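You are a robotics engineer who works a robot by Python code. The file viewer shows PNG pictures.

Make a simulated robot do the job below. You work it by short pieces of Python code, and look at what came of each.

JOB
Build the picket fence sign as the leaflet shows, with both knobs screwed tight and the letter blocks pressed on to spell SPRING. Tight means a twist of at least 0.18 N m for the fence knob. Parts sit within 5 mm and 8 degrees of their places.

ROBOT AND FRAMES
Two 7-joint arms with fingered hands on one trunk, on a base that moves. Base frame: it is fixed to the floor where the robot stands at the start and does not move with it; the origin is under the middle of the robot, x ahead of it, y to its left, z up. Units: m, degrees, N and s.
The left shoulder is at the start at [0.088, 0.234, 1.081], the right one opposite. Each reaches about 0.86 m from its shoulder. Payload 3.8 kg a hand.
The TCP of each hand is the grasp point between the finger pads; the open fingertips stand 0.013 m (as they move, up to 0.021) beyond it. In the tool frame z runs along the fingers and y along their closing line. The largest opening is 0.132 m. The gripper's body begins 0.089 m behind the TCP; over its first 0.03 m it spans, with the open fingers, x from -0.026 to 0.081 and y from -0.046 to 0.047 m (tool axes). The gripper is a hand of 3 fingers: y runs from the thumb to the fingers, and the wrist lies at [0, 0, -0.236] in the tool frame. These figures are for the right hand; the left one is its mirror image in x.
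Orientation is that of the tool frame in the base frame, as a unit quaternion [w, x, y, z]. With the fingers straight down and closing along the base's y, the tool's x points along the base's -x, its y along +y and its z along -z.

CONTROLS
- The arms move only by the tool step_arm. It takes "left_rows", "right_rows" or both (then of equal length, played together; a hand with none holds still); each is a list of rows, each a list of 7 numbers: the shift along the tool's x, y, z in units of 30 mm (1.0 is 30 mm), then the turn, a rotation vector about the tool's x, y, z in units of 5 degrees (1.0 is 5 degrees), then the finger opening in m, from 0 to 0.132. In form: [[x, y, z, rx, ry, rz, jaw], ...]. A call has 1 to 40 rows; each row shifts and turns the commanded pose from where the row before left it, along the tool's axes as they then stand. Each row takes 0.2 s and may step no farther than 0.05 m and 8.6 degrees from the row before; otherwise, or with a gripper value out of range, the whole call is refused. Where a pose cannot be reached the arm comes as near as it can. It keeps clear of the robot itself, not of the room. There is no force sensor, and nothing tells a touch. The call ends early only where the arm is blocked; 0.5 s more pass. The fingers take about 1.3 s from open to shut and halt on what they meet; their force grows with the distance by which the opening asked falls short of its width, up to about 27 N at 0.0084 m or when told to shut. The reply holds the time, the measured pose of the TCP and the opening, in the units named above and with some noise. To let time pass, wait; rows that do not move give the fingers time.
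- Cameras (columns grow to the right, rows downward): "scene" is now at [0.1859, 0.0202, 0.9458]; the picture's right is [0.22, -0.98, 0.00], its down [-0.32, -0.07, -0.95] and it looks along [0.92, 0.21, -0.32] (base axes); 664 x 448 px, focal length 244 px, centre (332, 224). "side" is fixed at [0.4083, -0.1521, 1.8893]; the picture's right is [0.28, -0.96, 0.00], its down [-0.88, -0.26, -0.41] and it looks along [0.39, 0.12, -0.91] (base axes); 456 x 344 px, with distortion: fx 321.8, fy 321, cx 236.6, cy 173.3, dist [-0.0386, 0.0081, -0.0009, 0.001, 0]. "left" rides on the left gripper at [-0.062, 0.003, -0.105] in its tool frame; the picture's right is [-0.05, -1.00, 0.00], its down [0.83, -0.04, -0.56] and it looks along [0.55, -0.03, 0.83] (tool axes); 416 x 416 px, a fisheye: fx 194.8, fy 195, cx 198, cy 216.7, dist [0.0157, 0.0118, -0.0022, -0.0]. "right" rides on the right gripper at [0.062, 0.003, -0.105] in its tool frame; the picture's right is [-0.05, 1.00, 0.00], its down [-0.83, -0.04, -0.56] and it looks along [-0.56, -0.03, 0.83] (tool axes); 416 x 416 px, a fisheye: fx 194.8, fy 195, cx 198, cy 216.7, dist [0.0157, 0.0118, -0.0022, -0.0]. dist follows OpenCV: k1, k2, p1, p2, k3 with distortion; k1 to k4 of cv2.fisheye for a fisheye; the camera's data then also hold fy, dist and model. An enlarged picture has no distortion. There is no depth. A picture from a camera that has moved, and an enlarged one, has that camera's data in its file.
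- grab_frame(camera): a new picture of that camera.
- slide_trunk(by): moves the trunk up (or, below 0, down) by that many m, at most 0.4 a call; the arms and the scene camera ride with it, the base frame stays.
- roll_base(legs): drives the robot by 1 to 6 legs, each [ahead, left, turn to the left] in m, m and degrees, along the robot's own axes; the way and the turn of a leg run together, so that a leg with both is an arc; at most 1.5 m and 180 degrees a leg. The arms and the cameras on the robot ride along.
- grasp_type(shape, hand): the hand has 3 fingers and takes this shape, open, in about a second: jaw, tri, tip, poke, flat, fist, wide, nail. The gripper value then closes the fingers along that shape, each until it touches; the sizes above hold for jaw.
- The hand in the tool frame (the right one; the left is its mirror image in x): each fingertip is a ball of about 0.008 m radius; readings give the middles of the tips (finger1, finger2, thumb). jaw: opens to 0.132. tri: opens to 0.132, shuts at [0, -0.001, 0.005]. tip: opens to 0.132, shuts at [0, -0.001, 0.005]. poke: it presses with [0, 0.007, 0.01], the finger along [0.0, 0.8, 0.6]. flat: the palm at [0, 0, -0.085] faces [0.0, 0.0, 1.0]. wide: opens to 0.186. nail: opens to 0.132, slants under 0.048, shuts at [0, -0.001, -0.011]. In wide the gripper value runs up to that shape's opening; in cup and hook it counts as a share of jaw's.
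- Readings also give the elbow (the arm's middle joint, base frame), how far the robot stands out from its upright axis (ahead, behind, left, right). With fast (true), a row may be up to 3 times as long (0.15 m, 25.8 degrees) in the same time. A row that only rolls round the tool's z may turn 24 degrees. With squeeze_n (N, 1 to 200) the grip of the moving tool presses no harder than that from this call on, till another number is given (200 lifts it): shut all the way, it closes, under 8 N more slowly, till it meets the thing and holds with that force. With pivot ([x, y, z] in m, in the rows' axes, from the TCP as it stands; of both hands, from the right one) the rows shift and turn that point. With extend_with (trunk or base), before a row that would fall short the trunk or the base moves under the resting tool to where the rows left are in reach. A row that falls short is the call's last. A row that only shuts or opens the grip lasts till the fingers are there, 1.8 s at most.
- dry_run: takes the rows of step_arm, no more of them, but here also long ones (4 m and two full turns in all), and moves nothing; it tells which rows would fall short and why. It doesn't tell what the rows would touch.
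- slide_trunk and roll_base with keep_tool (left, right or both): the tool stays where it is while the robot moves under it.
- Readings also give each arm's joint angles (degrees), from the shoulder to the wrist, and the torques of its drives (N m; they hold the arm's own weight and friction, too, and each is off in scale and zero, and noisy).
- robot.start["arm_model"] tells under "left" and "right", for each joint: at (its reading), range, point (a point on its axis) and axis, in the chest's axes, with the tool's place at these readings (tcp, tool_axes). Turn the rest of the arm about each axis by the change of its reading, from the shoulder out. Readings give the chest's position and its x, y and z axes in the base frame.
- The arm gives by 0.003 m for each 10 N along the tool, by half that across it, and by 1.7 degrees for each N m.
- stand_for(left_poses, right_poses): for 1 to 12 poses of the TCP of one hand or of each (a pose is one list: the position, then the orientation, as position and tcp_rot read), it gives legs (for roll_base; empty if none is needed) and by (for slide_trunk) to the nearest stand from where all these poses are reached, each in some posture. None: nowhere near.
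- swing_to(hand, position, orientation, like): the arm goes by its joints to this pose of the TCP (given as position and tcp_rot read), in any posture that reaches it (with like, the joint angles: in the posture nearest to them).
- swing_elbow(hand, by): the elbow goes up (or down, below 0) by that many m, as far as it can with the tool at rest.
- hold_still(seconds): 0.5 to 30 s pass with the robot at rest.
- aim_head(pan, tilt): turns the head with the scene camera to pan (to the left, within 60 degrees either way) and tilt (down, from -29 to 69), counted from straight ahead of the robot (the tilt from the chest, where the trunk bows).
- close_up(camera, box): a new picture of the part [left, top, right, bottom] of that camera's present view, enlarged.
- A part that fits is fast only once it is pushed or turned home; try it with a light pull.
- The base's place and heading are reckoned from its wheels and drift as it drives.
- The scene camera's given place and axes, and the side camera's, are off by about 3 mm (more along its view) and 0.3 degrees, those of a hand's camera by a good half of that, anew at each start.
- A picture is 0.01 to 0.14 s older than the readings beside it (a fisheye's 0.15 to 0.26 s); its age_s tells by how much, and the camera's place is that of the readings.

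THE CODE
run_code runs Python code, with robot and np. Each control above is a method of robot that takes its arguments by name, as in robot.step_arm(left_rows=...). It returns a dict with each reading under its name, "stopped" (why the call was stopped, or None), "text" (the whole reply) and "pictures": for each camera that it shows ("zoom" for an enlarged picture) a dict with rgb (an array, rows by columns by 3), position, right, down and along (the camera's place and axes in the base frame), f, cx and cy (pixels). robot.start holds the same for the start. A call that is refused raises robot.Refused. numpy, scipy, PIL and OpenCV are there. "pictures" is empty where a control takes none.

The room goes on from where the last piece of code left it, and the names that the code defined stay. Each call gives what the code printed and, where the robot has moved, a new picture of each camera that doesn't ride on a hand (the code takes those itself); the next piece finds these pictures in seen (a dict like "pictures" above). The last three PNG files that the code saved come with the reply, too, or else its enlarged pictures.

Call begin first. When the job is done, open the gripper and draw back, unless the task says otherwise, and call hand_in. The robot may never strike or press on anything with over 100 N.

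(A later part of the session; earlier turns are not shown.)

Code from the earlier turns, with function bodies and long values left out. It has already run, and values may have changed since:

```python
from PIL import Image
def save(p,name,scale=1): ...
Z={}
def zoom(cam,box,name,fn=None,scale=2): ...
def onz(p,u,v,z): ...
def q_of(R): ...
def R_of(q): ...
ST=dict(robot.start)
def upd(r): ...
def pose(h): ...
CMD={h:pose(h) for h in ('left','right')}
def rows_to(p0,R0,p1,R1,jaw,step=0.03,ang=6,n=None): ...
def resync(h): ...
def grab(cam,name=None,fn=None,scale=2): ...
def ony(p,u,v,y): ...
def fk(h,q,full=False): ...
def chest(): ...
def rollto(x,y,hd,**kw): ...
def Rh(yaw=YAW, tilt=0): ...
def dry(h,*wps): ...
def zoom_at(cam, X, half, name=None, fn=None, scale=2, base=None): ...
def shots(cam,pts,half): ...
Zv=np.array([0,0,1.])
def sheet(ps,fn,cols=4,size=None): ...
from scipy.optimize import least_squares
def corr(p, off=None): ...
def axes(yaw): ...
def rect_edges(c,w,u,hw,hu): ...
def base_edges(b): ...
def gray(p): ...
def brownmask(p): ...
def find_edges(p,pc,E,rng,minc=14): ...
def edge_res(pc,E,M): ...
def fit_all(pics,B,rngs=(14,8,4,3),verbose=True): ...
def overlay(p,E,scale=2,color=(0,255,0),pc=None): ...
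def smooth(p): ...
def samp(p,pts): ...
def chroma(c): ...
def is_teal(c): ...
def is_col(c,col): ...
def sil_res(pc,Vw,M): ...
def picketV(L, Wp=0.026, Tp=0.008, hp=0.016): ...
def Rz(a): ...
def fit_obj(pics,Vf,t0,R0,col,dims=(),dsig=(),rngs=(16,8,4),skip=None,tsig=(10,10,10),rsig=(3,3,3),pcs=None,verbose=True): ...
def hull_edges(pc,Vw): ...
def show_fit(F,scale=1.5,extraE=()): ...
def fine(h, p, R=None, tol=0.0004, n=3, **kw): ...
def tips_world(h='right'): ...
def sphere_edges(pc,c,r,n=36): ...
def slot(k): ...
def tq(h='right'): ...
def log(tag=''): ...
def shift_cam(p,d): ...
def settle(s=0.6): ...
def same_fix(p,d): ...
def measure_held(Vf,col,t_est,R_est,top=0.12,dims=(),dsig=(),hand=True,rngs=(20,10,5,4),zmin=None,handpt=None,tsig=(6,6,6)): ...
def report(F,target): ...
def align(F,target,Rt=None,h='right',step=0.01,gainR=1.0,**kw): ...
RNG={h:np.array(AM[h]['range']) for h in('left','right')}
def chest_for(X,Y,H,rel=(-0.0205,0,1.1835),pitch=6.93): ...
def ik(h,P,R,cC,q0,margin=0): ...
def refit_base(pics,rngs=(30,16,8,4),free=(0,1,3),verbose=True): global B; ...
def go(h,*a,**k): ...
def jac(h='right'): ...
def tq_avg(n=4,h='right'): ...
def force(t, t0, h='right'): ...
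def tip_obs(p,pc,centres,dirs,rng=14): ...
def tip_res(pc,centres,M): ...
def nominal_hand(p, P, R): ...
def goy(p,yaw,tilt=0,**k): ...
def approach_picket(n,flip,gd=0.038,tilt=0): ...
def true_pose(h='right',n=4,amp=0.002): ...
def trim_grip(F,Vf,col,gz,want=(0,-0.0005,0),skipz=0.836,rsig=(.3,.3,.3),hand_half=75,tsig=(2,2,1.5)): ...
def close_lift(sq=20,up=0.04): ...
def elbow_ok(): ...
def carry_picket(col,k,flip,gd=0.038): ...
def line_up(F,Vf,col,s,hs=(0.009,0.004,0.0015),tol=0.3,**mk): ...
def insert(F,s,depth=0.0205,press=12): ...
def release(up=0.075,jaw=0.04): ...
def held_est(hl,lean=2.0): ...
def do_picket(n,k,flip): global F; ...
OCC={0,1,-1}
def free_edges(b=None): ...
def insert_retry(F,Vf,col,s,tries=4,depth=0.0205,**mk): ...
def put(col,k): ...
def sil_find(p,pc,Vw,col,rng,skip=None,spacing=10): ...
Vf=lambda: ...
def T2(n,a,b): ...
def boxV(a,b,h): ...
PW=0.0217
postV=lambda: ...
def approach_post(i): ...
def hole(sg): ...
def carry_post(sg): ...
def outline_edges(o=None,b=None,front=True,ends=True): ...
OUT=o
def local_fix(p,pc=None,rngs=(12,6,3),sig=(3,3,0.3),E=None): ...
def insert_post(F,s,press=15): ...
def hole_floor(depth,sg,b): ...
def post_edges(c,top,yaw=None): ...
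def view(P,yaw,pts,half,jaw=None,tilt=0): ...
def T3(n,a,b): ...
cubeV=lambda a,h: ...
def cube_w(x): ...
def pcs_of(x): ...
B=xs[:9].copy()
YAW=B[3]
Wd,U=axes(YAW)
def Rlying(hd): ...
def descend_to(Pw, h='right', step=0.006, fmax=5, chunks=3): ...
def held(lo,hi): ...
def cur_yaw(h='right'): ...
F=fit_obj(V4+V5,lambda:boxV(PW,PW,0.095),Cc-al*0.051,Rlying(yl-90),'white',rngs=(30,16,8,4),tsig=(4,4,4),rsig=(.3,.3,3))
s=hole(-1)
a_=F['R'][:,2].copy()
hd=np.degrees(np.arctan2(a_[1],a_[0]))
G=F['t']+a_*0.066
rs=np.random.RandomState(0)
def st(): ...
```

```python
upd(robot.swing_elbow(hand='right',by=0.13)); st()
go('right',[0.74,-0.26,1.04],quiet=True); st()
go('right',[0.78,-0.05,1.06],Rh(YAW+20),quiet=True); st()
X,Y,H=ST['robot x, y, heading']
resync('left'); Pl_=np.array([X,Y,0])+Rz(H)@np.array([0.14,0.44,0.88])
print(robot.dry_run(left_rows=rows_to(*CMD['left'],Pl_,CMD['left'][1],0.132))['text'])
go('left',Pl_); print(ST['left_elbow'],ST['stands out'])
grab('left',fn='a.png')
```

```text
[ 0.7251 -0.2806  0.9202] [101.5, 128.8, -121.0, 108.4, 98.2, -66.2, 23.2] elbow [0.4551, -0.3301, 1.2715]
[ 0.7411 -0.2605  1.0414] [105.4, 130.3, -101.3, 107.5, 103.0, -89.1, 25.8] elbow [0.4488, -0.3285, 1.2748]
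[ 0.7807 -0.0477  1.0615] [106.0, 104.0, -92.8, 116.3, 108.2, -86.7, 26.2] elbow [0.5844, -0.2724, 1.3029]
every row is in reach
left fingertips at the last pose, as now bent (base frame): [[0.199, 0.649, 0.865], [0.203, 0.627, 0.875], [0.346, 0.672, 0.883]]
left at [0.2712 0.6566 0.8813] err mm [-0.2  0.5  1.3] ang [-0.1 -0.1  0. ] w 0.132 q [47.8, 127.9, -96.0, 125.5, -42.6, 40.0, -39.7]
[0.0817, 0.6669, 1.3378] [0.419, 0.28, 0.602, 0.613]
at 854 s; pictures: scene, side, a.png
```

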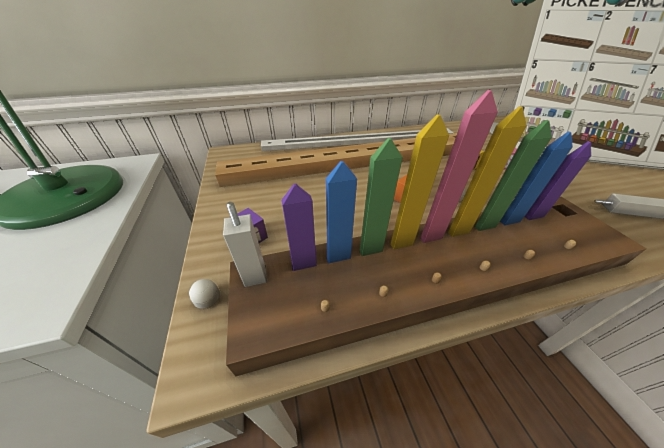

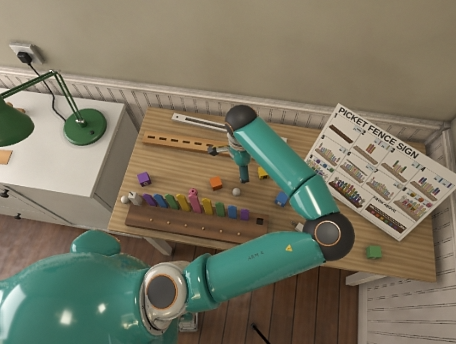

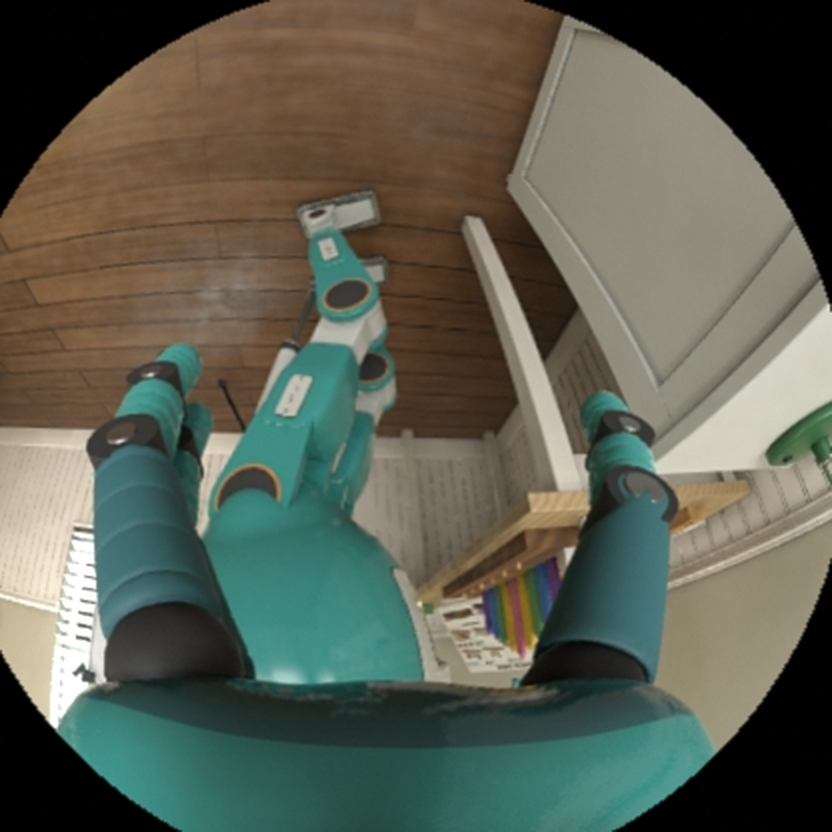

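```python
go('right',[0.78,0.17,1.07],Rh(YAW+20),quiet=True); st()
upd(robot.swing_elbow(hand='right',by=-0.06)); st()
Bprev=B.copy()
rollto(0.30,0.03,5); st()
upd(robot.aim_head(pan=-20,tilt=42)); settle()
ps=shots('scene',[hole(-1),slot(-2)-Wd*0.03,slot(3)],90)
sheet([overlay(p,free_edges()+outline_edges(),1) for p in ps],'a.png',2)
```

```text
[0.7808 0.1694 1.0712] [114.2, 69.5, -92.9, 106.4, 112.6, -82.9, 51.1] elbow [0.6955, -0.1165, 1.3332]
[0.7799 0.1693 1.0711] [98.5, 68.1, -72.0, 106.2, 105.6, -93.3, 54.6] elbow [0.7112, -0.1227, 1.2802]
robot [0.2973, 0.0338, 5.2]
[ 0.7462 -0.1291  1.0719] [98.5, 68.1, -72.1, 106.2, 105.7, -93.2, 54.6] elbow [0.5983, -0.3887, 1.2815]
at 862 s; pictures: scene, side, a.png
```

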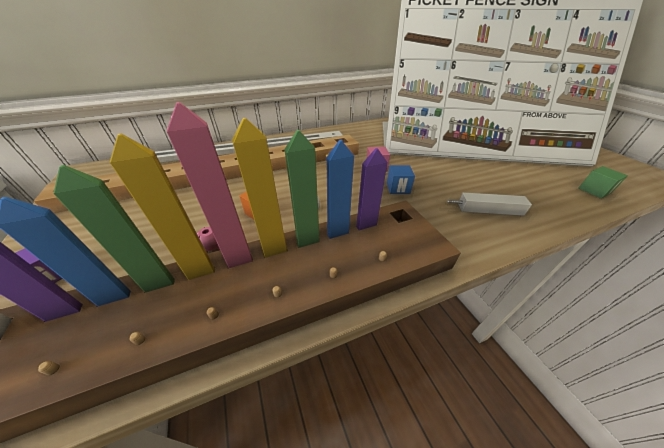

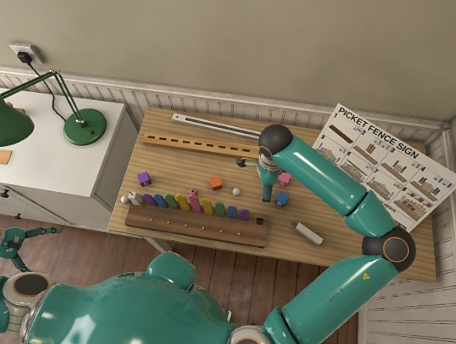

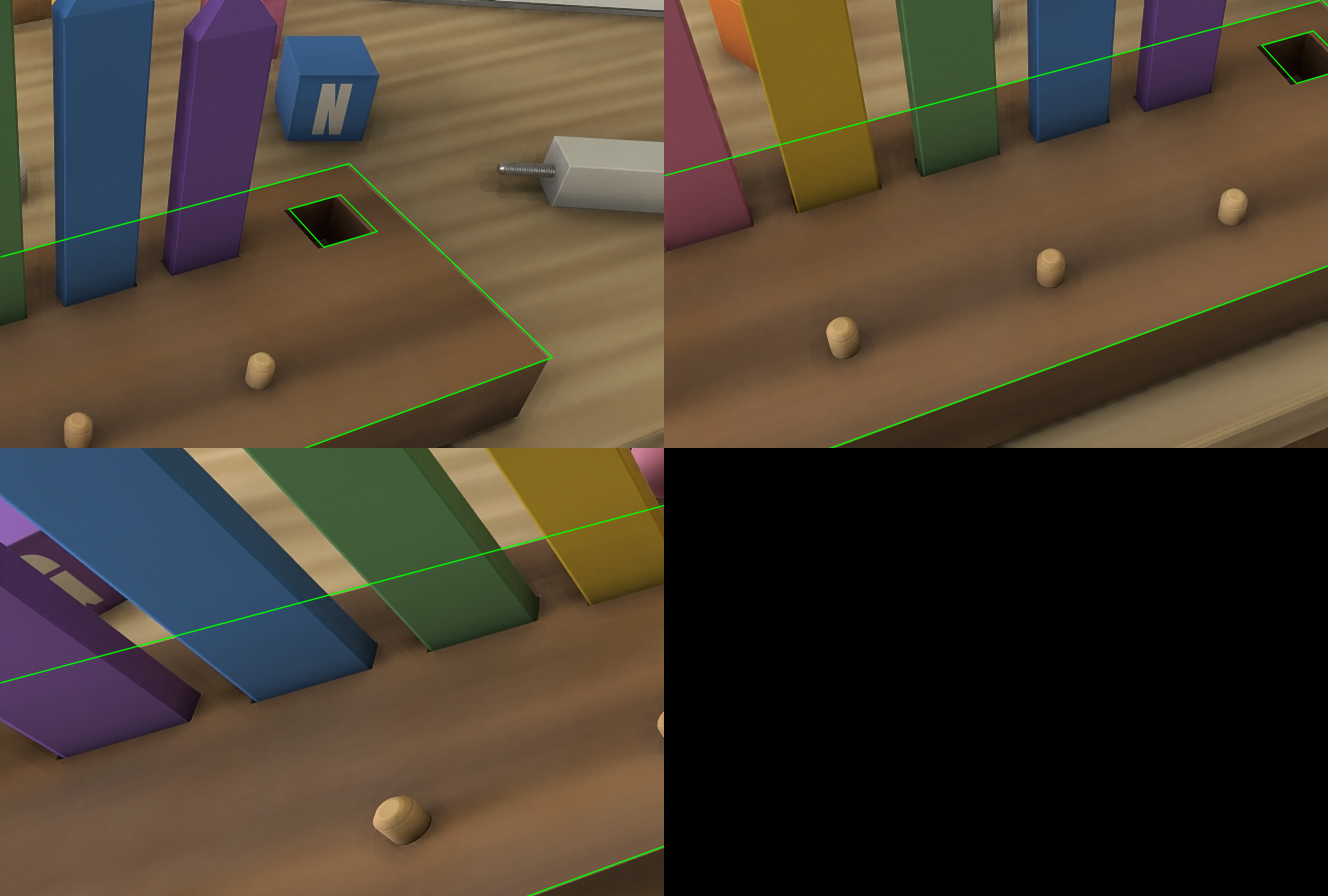

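```python
def scene_edges(b,cam):
    w,u=axes(b[3]); C=b[:3]/1000; E=free_edges(b)+outline_edges(b=b,front=False,ends=False); bk,fr,hl=OUT/1000
    us=np.linspace(-hl,hl,25)
    for a,c in zip(us[:-1],us[1:]): E.append((C-w*fr+u*a,C-w*fr+u*c,C-w*fr-Zv*0.02+u*(a+c)/2))
    ws=np.linspace(-fr,bk,6)
    for sg in(-1,1):
        if ((cam-C)@u)*sg<hl-0.01:
            for a,c in zip(ws[:-1],ws[1:]): E.append((C+u*sg*hl+w*a,C+u*sg*hl+w*c,C+u*sg*(hl-0.02)+w*(a+c)/2))
    return E
def refit_base(pics,rngs=(16,8,4),free=(0,1,3)):
    global B,YAW,Wd,U
    b=B.copy(); free=list(free); pcs=[corr(p) for p in pics]; cam=pcs[0]['position']
    for rng in rngs:
        E=scene_edges(b,cam); Ms=[find_edges(p,pc,E,rng,minc=8) for p,pc in zip(pics,pcs)]
        def f(x):
            bb=b.copy(); bb[free]=x; E=scene_edges(bb,cam); return np.concatenate([edge_res(pc,E,M) for pc,M in zip(pcs,Ms)])
        s=least_squares(f,b[free],loss='soft_l1' if rng>10 else 'cauchy',f_scale=0.3); b[free]=s.x
    print('base',b[:4].round(2),'moved',(b-B)[:4].round(2),'n',len(s.fun),'med',np.median(abs(s.fun)).round(3))
    old=B.copy(); B=b; YAW=B[3]; Wd,U=axes(YAW); return old
def carry_over(X,old):
    # a point known in the old frame, in the new one
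    return B[:3]/1000+Rz(B[3]-old[3])@(np.array(X)-old[:3]/1000)
Bo=refit_base(ps,free=(0,1,2,3))
G=carry_over(G,Bo); G[2]=0.8195; s=hole(-1)
go('right',[0.74,-0.26,1.04],Rh(hd-90,-15),quiet=True); st()
go('right',G+Zv*0.1,Rh(hd-90,-15),quiet=True); st()
for t in (15,35,55,75):
    go('right',[0.72,-0.24,0.95],Rh(YAW,t),quiet=True); st()
go('right',[0.715,-0.2,0.90],Rh(YAW,75),quiet=True); st()
```

```text
base [682.2   73.78 834.32   7.51] moved [-0.5   1.5  -0.2   0.11] n 183 med 0.035
[ 0.7384 -0.258   1.041 ] [95.3, 77.0, -78.5, 106.2, 99.6, -101.5, 74.9] elbow [0.5661, -0.4269, 1.2772]
[ 0.7251 -0.2894  0.9214] [82.7, 78.2, -84.2, 109.7, 88.9, -87.6, 75.2] elbow [0.5548, -0.4468, 1.2325]
[ 0.7179 -0.2387  0.9505] [76.8, 89.9, -76.3, 112.8, 108.3, -67.2, 33.6] elbow [0.4999, -0.482, 1.2447]
[ 0.7191 -0.2387  0.9517] [66.4, 92.7, -72.9, 103.5, 132.0, -61.6, 8.9] elbow [0.4769, -0.496, 1.2343]
[ 0.7186 -0.2398  0.9525] [56.9, 89.9, -71.6, 92.0, 156.1, -66.3, -14.0] elbow [0.4795, -0.4989, 1.2078]
[ 0.7199 -0.2385  0.9498] [36.4, 78.6, -49.9, 78.6, 163.9, -80.2, -21.3] elbow [0.4761, -0.4927, 1.1284]
[ 0.7134 -0.1981  0.9008] [29.3, 68.9, -40.3, 79.9, 153.0, -75.8, -17.7] elbow [0.4711, -0.4792, 1.072]
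at 872 s; pictures: scene, side
```

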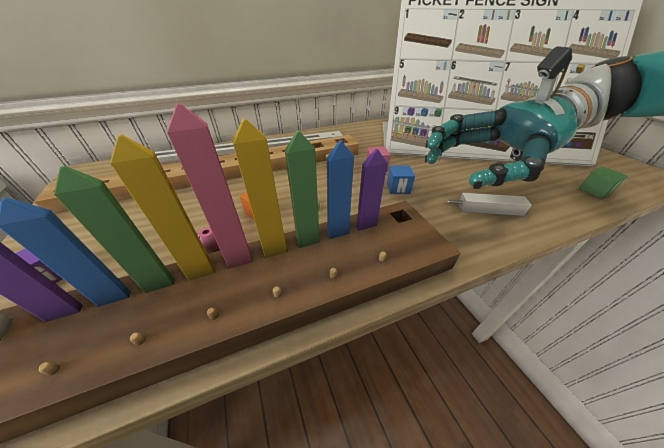

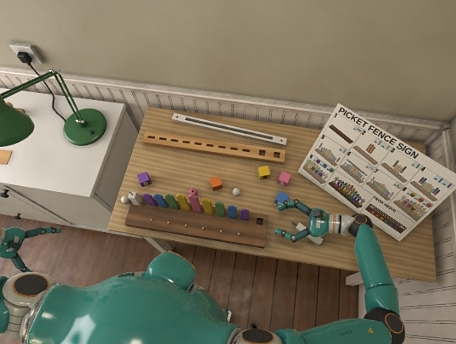

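```python
go('right',[0.72,-0.24,0.95],Rh(YAW,75),quiet=True)
go('right',[0.72,-0.24,0.95],Rh(YAW,30),quiet=True)
go('right',G+Zv*0.09,Rh(hd-90,-15),quiet=True,jaw=0.045); st()
V5=view(G+Zv*0.035,hd-90,[G-a_*0.02],85,tilt=-15)
F=fit_obj(V5,lambda:boxV(PW,PW,0.095),np.array([*(G-a_*0.066)[:2],0.8135]),Rlying(hd),'white',rngs=(30,16,8,4),tsig=(4,4,0.5),rsig=(.3,.3,3))
a_=F['R'][:,2].copy(); a_[2]=0; hd=np.degrees(np.arctan2(a_[1],a_[0])); G=F['t']+a_*0.068; G[2]=0.8195; print(hd,G)
ims=show_fit(F,1.5)
go('right',R=Rh(hd-90,-15),jaw=0.04,quiet=True)
if descend_to(G,fmax=4):
    go('right',jaw=0.0,squeeze_n=15,extra=2,quiet=True); print(ST['right_gripper_width'],ST['right_fingertips'])
    go('right',CMD['right'][0]+Zv*0.015,step=0.006,quiet=True); settle(3); print(ST['right_gripper_width'],ST['right_fingertips'])
sheet(ims+[Image.fromarray(shots('right',[G],85)[0]['rgb']).resize((624,624))],'a.png',2)
```

```text
[ 0.7269 -0.2913  0.9104] [58.1, 71.8, -51.6, 108.4, 78.6, -103.1, 73.5] elbow [0.5458, -0.4537, 1.148]
fit d [-0.48  2.92 -1.12  0.77 -0.07  0.06] n/med [(52, 0.03)]
69.36853539934363 [ 0.7282 -0.2856  0.8195]
z 0.8388 force [-0.1 -0.2 -0.3]
z 0.8259 force [-0.  -0.3 -0.9]
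z 0.8195 force [-0.   0.1 -0.2]
0.0191 [[0.0122, 0.017, 0.0053], [-0.012, 0.0174, 0.0045], [0.0003, -0.0172, 0.0027]]
0.0192 [[0.0122, 0.017, 0.0053], [-0.012, 0.0174, 0.0045], [0.0003, -0.0172, 0.0027]]
at 895 s; pictures: scene, side, a.png
```

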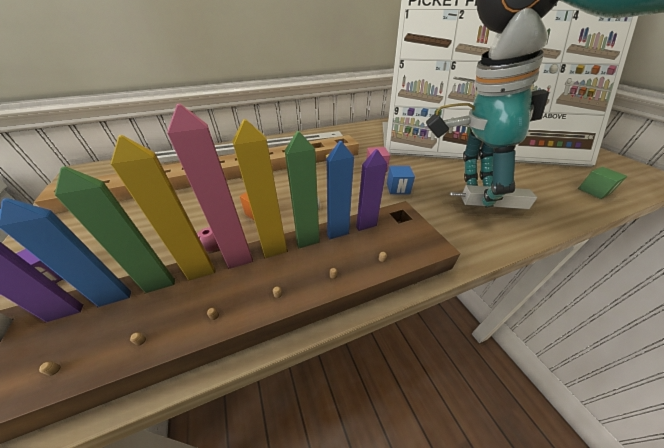

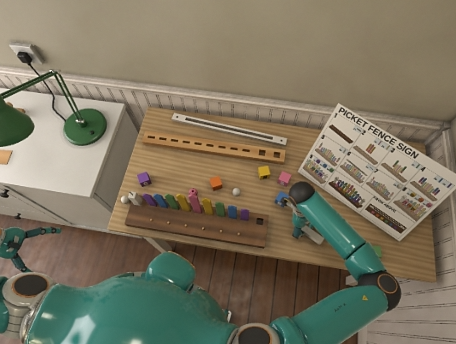

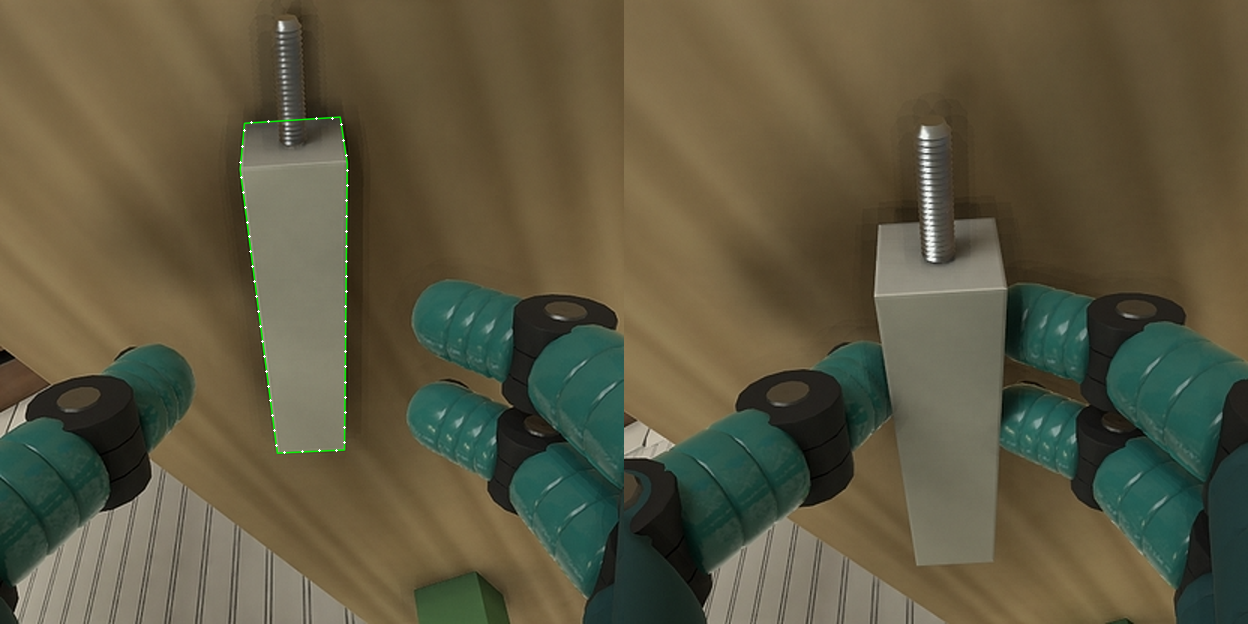

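```python
Rg=Rh(hd-90,-15); tl_post=Rg.T@(F['t']-G); Rl_post=Rg.T@Rlying(hd); print(tl_post)
_mh=measure_held
def measure_held(*a,need=60,**k):
    F=_mh(*a,**k)
    if sum(len(M) for M in F['Ms'])<need:
        sheet(show_fit(F,1.0),'a.png',2); raise RuntimeError('too few outline points')
    return F
def post_now():
    P,R=CMD['right']; Rp=R@Rl_post
    best=max((Rp@Rz(90*k) for k in range(4)),key=lambda M:np.trace(M@Rz(YAW).T))
    return P+R@tl_post,best
go('right',[0.725,-0.27,0.94],quiet=True,step=0.015); held(0.014,0.024)
for t in (15,45,75):
    go('right',[0.72,-0.24,0.95],Rh(YAW,t),quiet=True,ang=4); held(0.014,0.024)
Rf=Rh(YAW,75); T_=s+Zv*0.02-Rf@tl_post
go('right',[T_[0],T_[1]-0.02,0.94],Rf,quiet=True,step=0.015); go('right',T_,Rf,quiet=True,step=0.01); held(0.014,0.024); st()
te,Re=post_now()
F=measure_held(postV,'white',te,Re,rngs=(30,20,10,5,4),top=0.09); report(F,s)
sheet(show_fit(F,1.0,free_edges()),'a.png',2)
```

```text
[-0.0638 -0.      0.0245]
[ 0.7105 -0.1427  0.921 ] [24.1, 62.1, -26.2, 90.3, 140.3, -71.3, -3.1] elbow [0.4581, -0.4671, 1.0347]
[('scene', array([-0.2, -0.6,  0.1]), 33, 0.07), ('hand', array([-0.8,  2. ,  0.1]), 37, 0.03)]
fit d [-0.43  0.3   1.67 -0.3   0.11  0.36] n/med [(55, 0.07), (24, 0.1), (30, 0.05)]
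foot - slot (w,u,z) mm [-0.39  0.35 21.67] lean about (w,u,z) deg [-0.29  0.15  0.36]
at 907 s; pictures: scene, side, a.png
```

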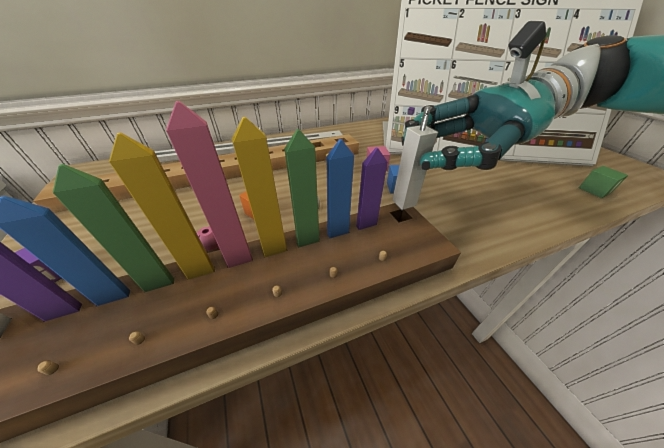

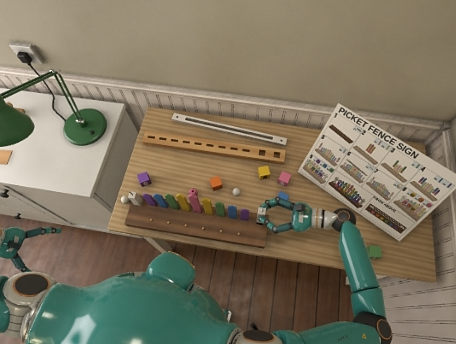

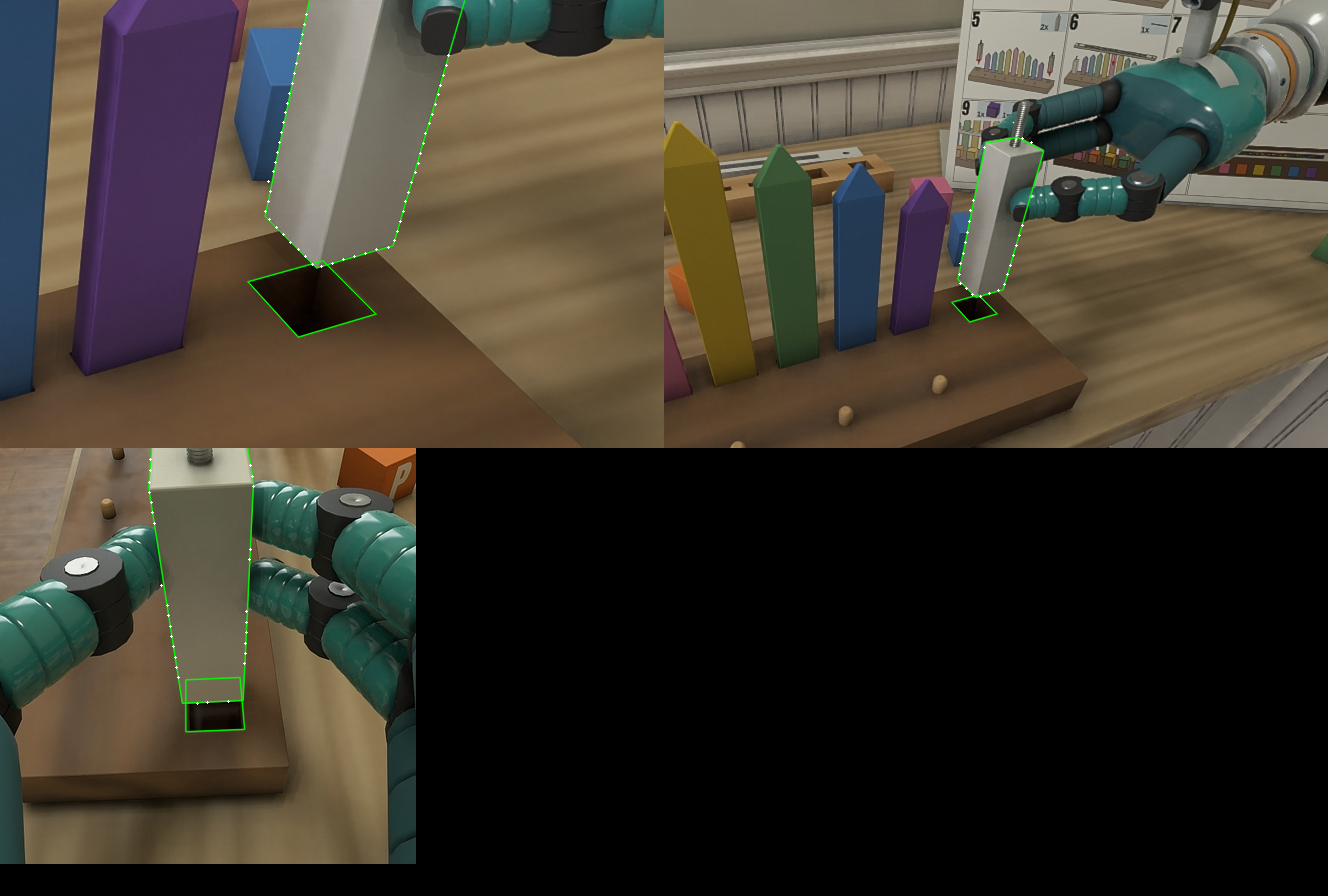

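```python
F=line_up(F,postV,'white',s,hs=(0.009,0.003),top=0.09)
ok,t0=insert_post(F,s,press=10)
print(ST['right_gripper_width']); st()
p=zoom_at('scene',s+Zv*0.04,90); save(p,'a.png',1.5)
```

```text
[('scene', array([-0.1, -0.5,  0.1]), 22, 0.07), ('hand', array([-0.1,  2.3,  0.1]), 35, 0.04)]
fit d [-0.57 -0.3   0.52 -0.37  0.16  0.48] n/med [(56, 0.09), (25, 0.1), (32, 0.03)]
foot - slot (w,u,z) mm [-0.6  -0.22  9.52] lean about (w,u,z) deg [-0.35  0.21  0.48]
[('scene', array([-0. , -0.5,  0.1]), 19, 0.04), ('hand', array([ 0.3,  0.1, -0.2]), 30, 0.05)]
fit d [ 0.07 -0.27  0.36  0.22  0.08 -0.01] n/med [(53, 0.1), (28, 0.1), (34, 0.22)]
foot - slot (w,u,z) mm [ 0.04 -0.28  3.36] lean about (w,u,z) deg [-0.12  0.26  0.47]
entry force [-0.  -0.3  0.1]
depth 8.0 force [ 0.1 -0.6  0. ]
depth 11.0 force [-0.  -0.8  0.2]
depth 14.0 force [-0.2 -0.4 -0.1]
depth 17.0 force [-0.2  0.4 -0. ]
depth 20.0 force [-0.1 -0.4  0. ]
depth 23.0 force [-0.1  0.9 -5.1]
depth 26.0 force [ 0.9  1.2 -9.7]
depth 29.0 force [-0.5  0.4 -5. ]
depth 32.0 force [ 0.9  0.5 -9.7]
depth 35.0 force [ 0.5  0.2 -4.1]
0.0185
[ 0.7118 -0.1411  0.8682] [24.3, 56.7, -29.7, 82.3, 138.0, -73.0, -9.8] elbow [0.4619, -0.4497, 1.0103]
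at 925 s; pictures: scene, side, a.png
```

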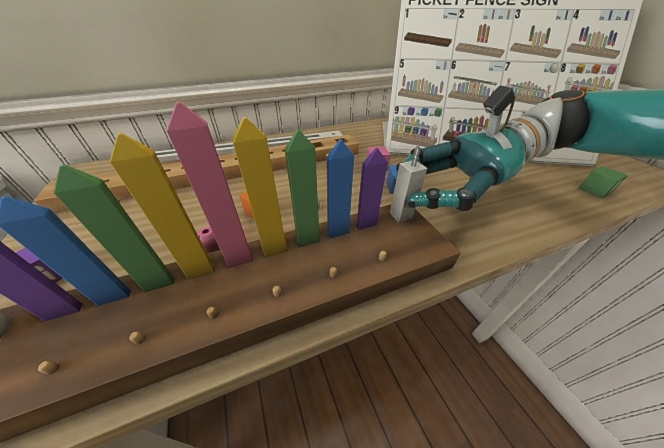

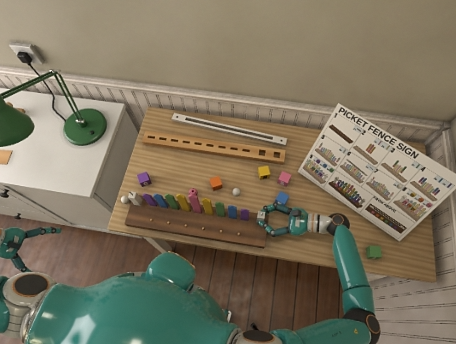

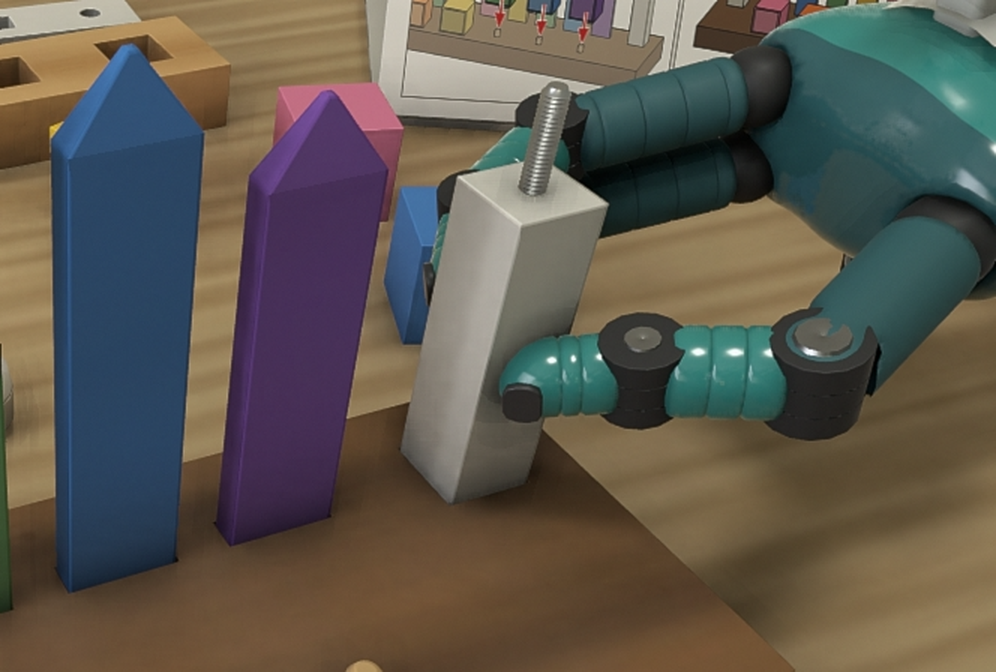

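```python
go('right',CMD['right'][0]+Zv*0.002,quiet=True,extra=1)
go('right',jaw=0.05,extra=2,quiet=True); OCC.add('pr')
P,R=CMD['right']; go('right',P-R[:,2]*0.05+Zv*0.01,quiet=True,step=0.015)
go('right',[0.72,-0.22,0.98],Rh(YAW,75),quiet=True); go('right',[0.74,-0.2,1.03],Rh(YAW,30),quiet=True); go('right',[0.82,-0.1,1.04],Rh(YAW,0),quiet=True); st(); settle()
sp=shots('scene',[s+Zv*0.075+U*0.02],60)[0]; sc=corr(sp)
V=picketV(0.125,0.0255,0.0078)@Rz(YAW).T+slot(-4)-Zv*0.0205
overlay(sp,post_edges(s,0.9085)+[(s+Zv*0.074,s+Zv*0.0965)]+hull_edges(sc,V),2,pc=sc).save('a.png')
p=zoom('side',[165,105,295,155],'s5','b.png',3)
```

```text
[ 0.8185 -0.0978  1.041 ] [86.9, 52.0, -57.7, 87.1, 90.8, -102.5, 51.4] elbow [0.6405, -0.3313, 1.2128]
at 934 s; pictures: scene, side, a.png, b.png
```

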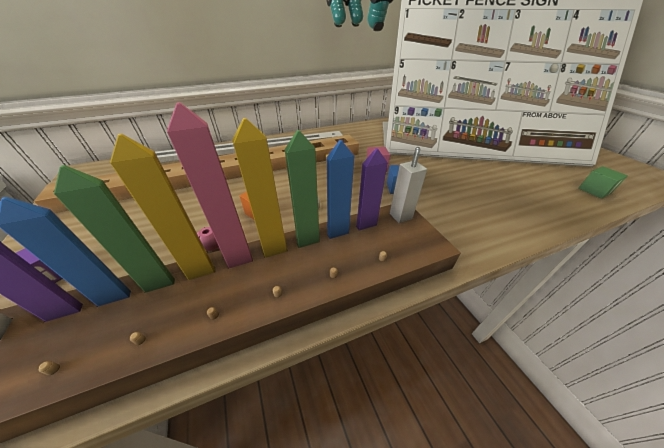

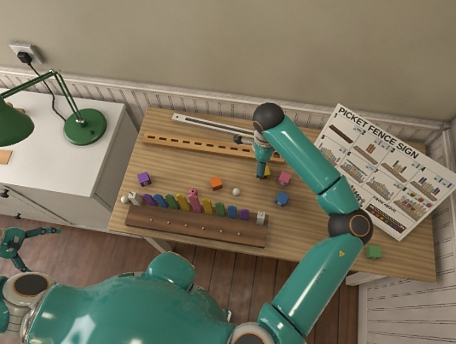

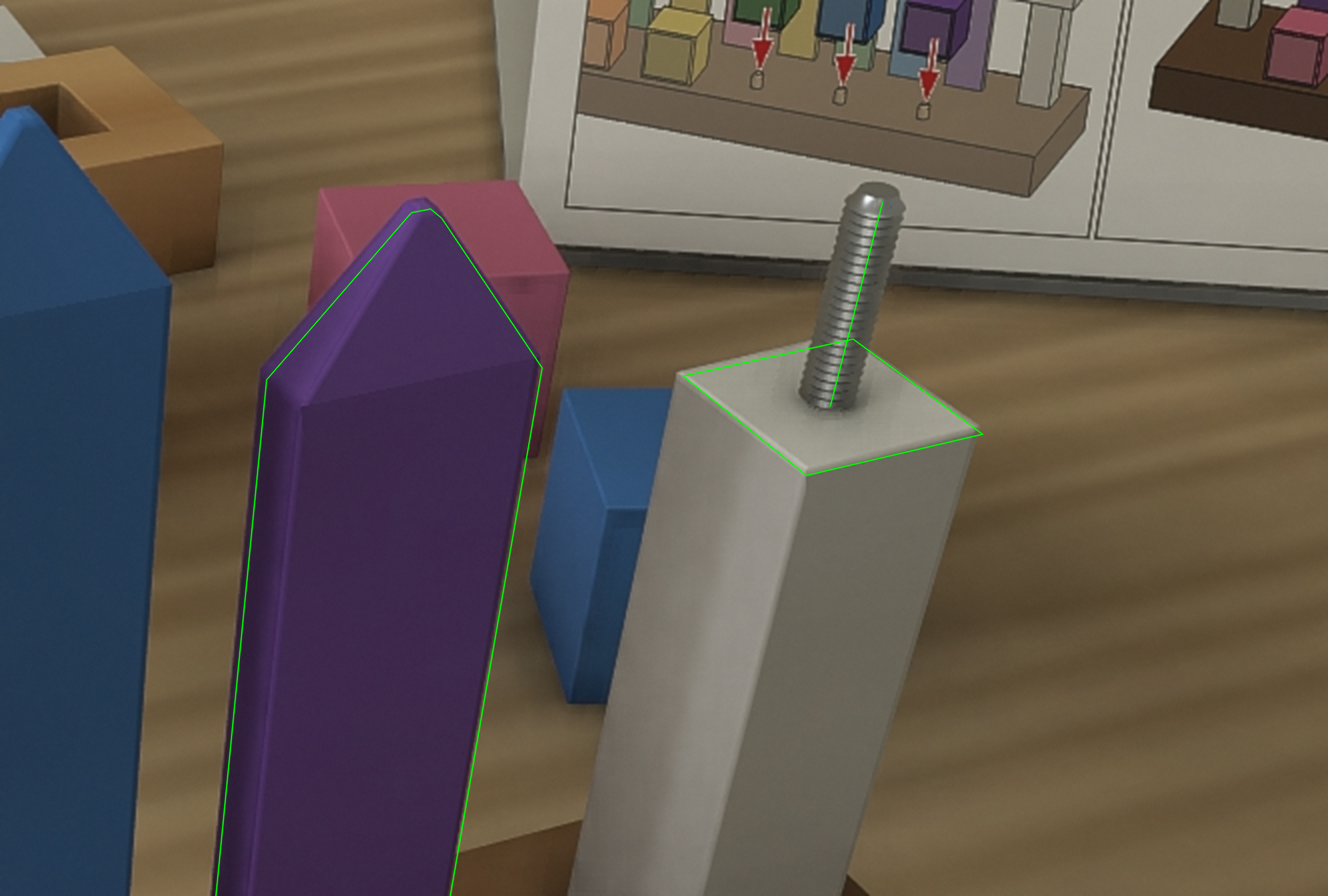

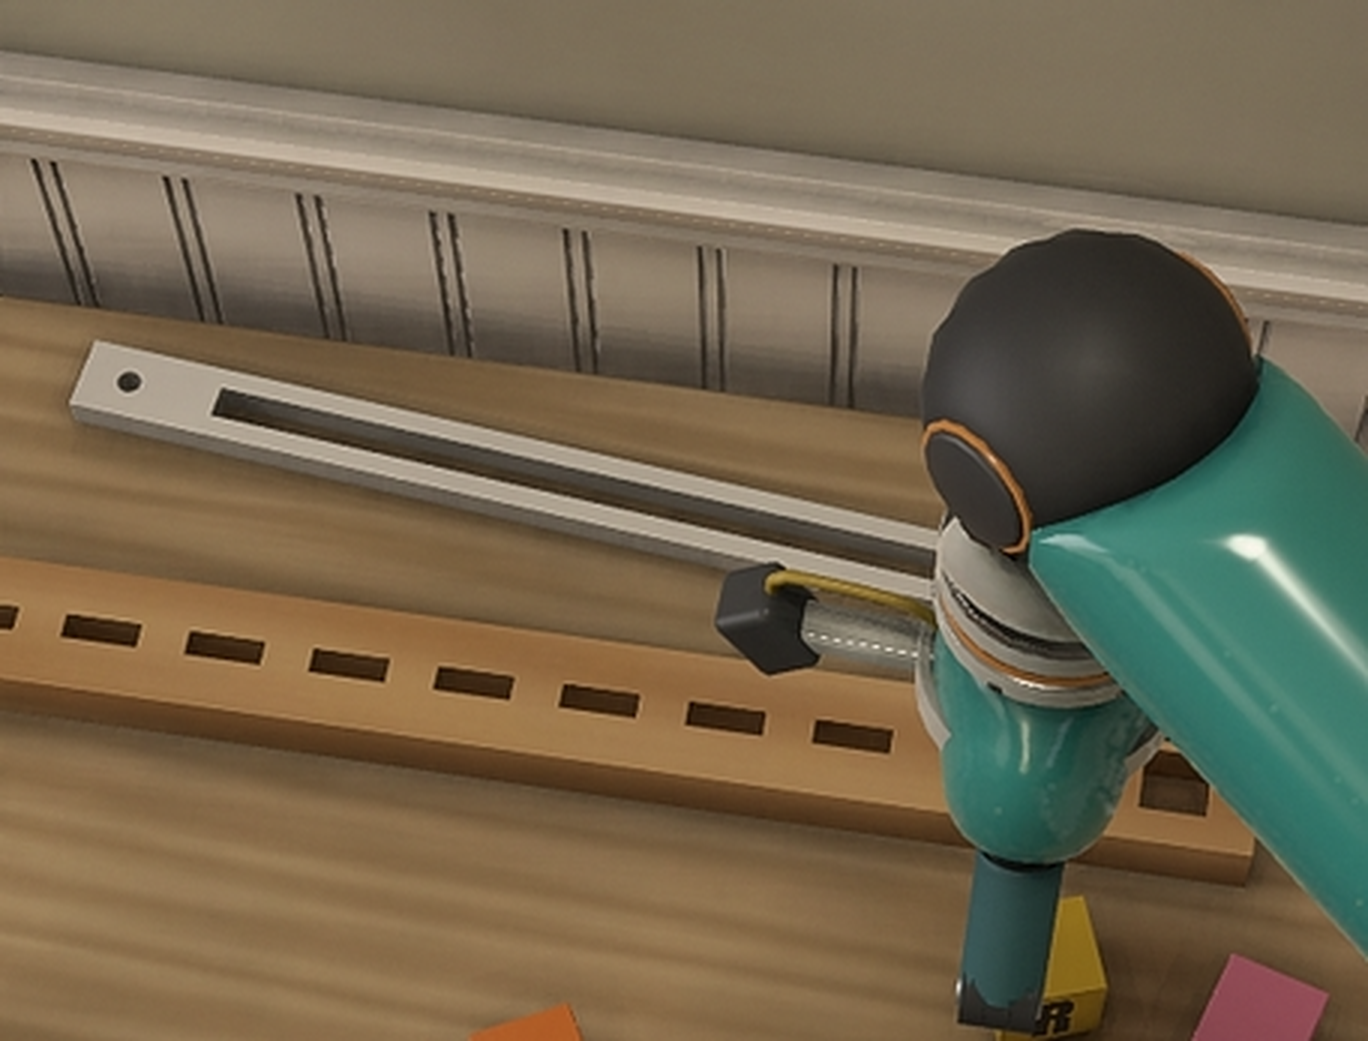

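```python
sd=dict(Z['s5'],cam='side')
for n,uv in dict(holeL=(129,381),cornerFL=(71,403),cornerBL=(95,341),tableback1=(300,334),tableback2=(800,403)).items():
    print(n,onz(sd,uv[0]/3,uv[1]/3,0.815 if 'table' not in n else 0.805)+np.array([-0.005,0.005,0]))
for X,Y,H in [(0.35,0.25,35),(0.37,0.24,32),(0.38,0.22,28)]:
    out=[]
    for P_ in([1.04,0.07,0.812],[1.04,0.07,0.95],[0.85,0.07,1.05]):
        q,e,el=ik('right',P_,Rh(3),chest_for(X,Y,H),np.array([70,60,-55,60,85,-90,45.])); out.append((q.round(0).tolist(),round(e,1)))
    print((X,Y,H),out)
go('right',[0.76,-0.24,1.07],Rh(YAW-10),quiet=True); st()
```

```text
holeL [1.0387 0.2861 0.815 ]
cornerFL [1.0232 0.3036 0.815 ]
cornerBL [1.0521 0.305  0.815 ]
tableback1 [1.0834 0.2345 0.805 ]
tableback2 [1.1072 0.0409 0.805 ]
(0.35, 0.25, 35) [([50.0, 73.0, -54.0, 64.0, 88.0, -74.0, 33.0], 0.0), ([60.0, 83.0, -52.0, 72.0, 92.0, -88.0, 35.0], 0.0), ([69.0, 114.0, -58.0, 121.0, 110.0, -85.0, 59.0], 0.0)]
(0.37, 0.24, 32) [([52.0, 70.0, -55.0, 68.0, 85.0, -75.0, 36.0], 0.0), ([62.0, 79.0, -52.0, 75.0, 90.0, -89.0, 39.0], 0.0), ([68.0, 108.0, -53.0, 123.0, 109.0, -87.0, 64.0], 0.0)]
(0.38, 0.22, 28) [([57.0, 63.0, -56.0, 66.0, 81.0, -78.0, 38.0], 0.0), ([67.0, 71.0, -53.0, 73.0, 87.0, -92.0, 41.0], 0.0), ([69.0, 96.0, -48.0, 121.0, 106.0, -93.0, 70.0], 0.0)]
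[ 0.7589 -0.2397  1.0707] [79.0, 77.5, -51.1, 103.5, 99.6, -102.9, 53.6] elbow [0.5557, -0.4461, 1.2348]
at 936 s; pictures: scene, side
```

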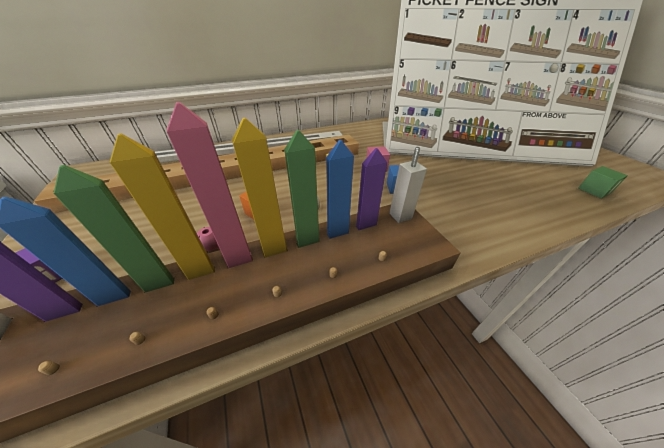

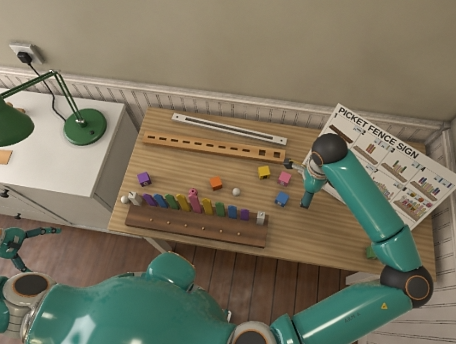

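```python
rollto(0.31,0.21,27); rollto(0.35,0.21,27); st()
upd(robot.aim_head(pan=-38,tilt=36)); settle()
ps=shots('scene',[hole(1),slot(0)-Wd*0.03,hole(-1)],90); Bo=refit_base(ps,free=(0,1,3),rngs=(24,16,8,4))
RC=np.array([1.046,0.073,0.811])
RV=view([0.99,0.07,0.93],93,[RC+U*0.2,RC,RC-U*0.2],55,jaw=0.11); st()
grab('right',fn='a.png'); sheet(RV,'b.png',3)
```

```text
robot [0.3065, 0.2027, 27.3]
STOPPED: stopped in leg 1: the robot was blocked (the scanner: something stands in the base's way); the commanded pose is now the measured one
robot [0.3344, 0.2084, 27.3]
[0.8611 0.1266 1.0708] [79.1, 77.3, -51.1, 103.5, 99.5, -102.9, 53.7] elbow [0.7505, -0.1434, 1.2365]
base [681.35  73.   834.32   7.69] moved [-0.85 -0.78  0.    0.18] n 91 med 0.079
[0.9892 0.0692 0.9301] [67.4, 68.7, -55.3, 73.5, 86.1, -90.2, -47.4] elbow [0.7596, -0.1201, 1.1705]
at 948 s; pictures: scene, side, a.png, b.png
```

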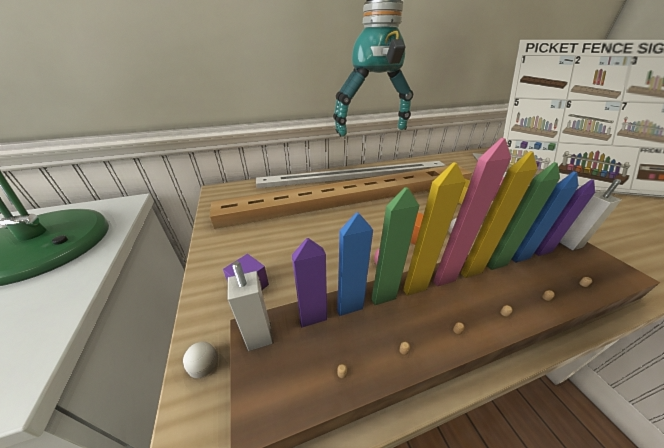

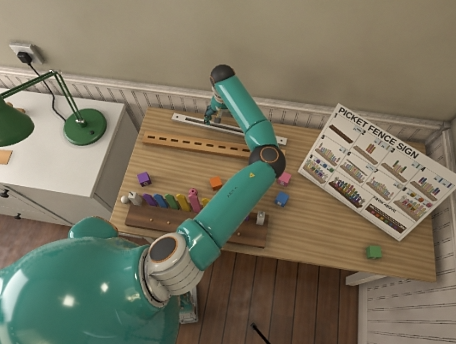

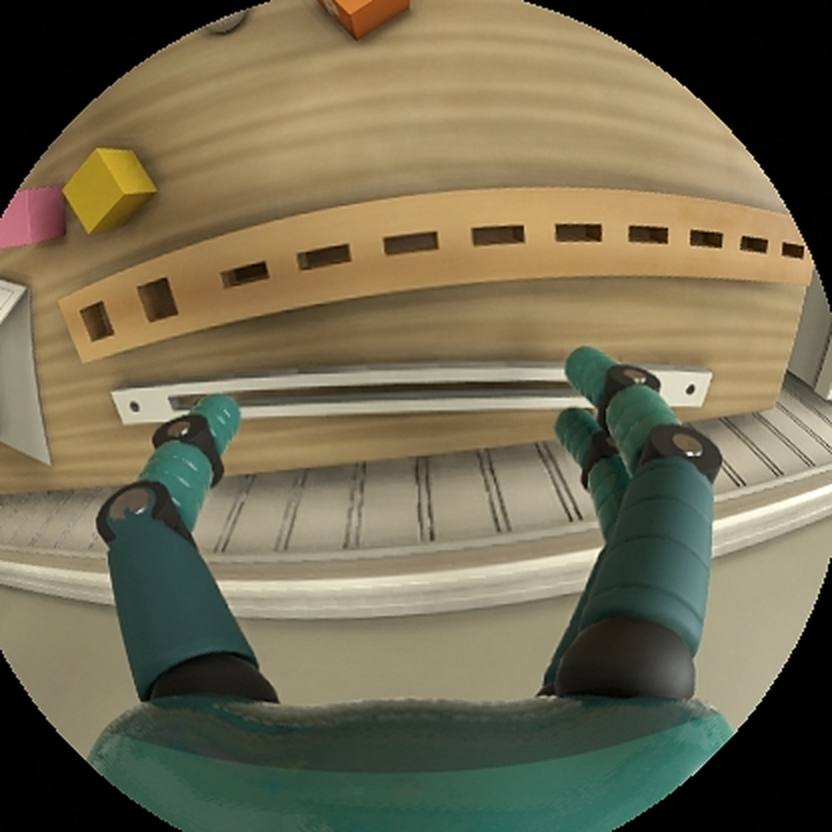

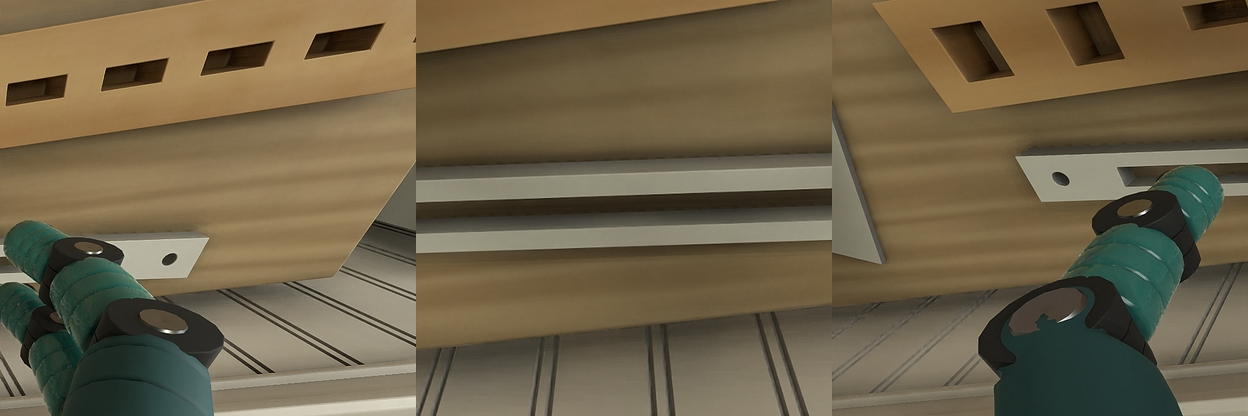

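```python
sp=shots('scene',[np.array([1.1,0.1,0.86])],60)[0]; save(sp,'a.png',2)
hp=robot.close_up(camera='right',box=[150,210,290,350])['pictures']['zoom']; hp['cam']='right'; save(hp,'b.png',2)
```

```text
at 948 s; pictures: a.png, b.png
```

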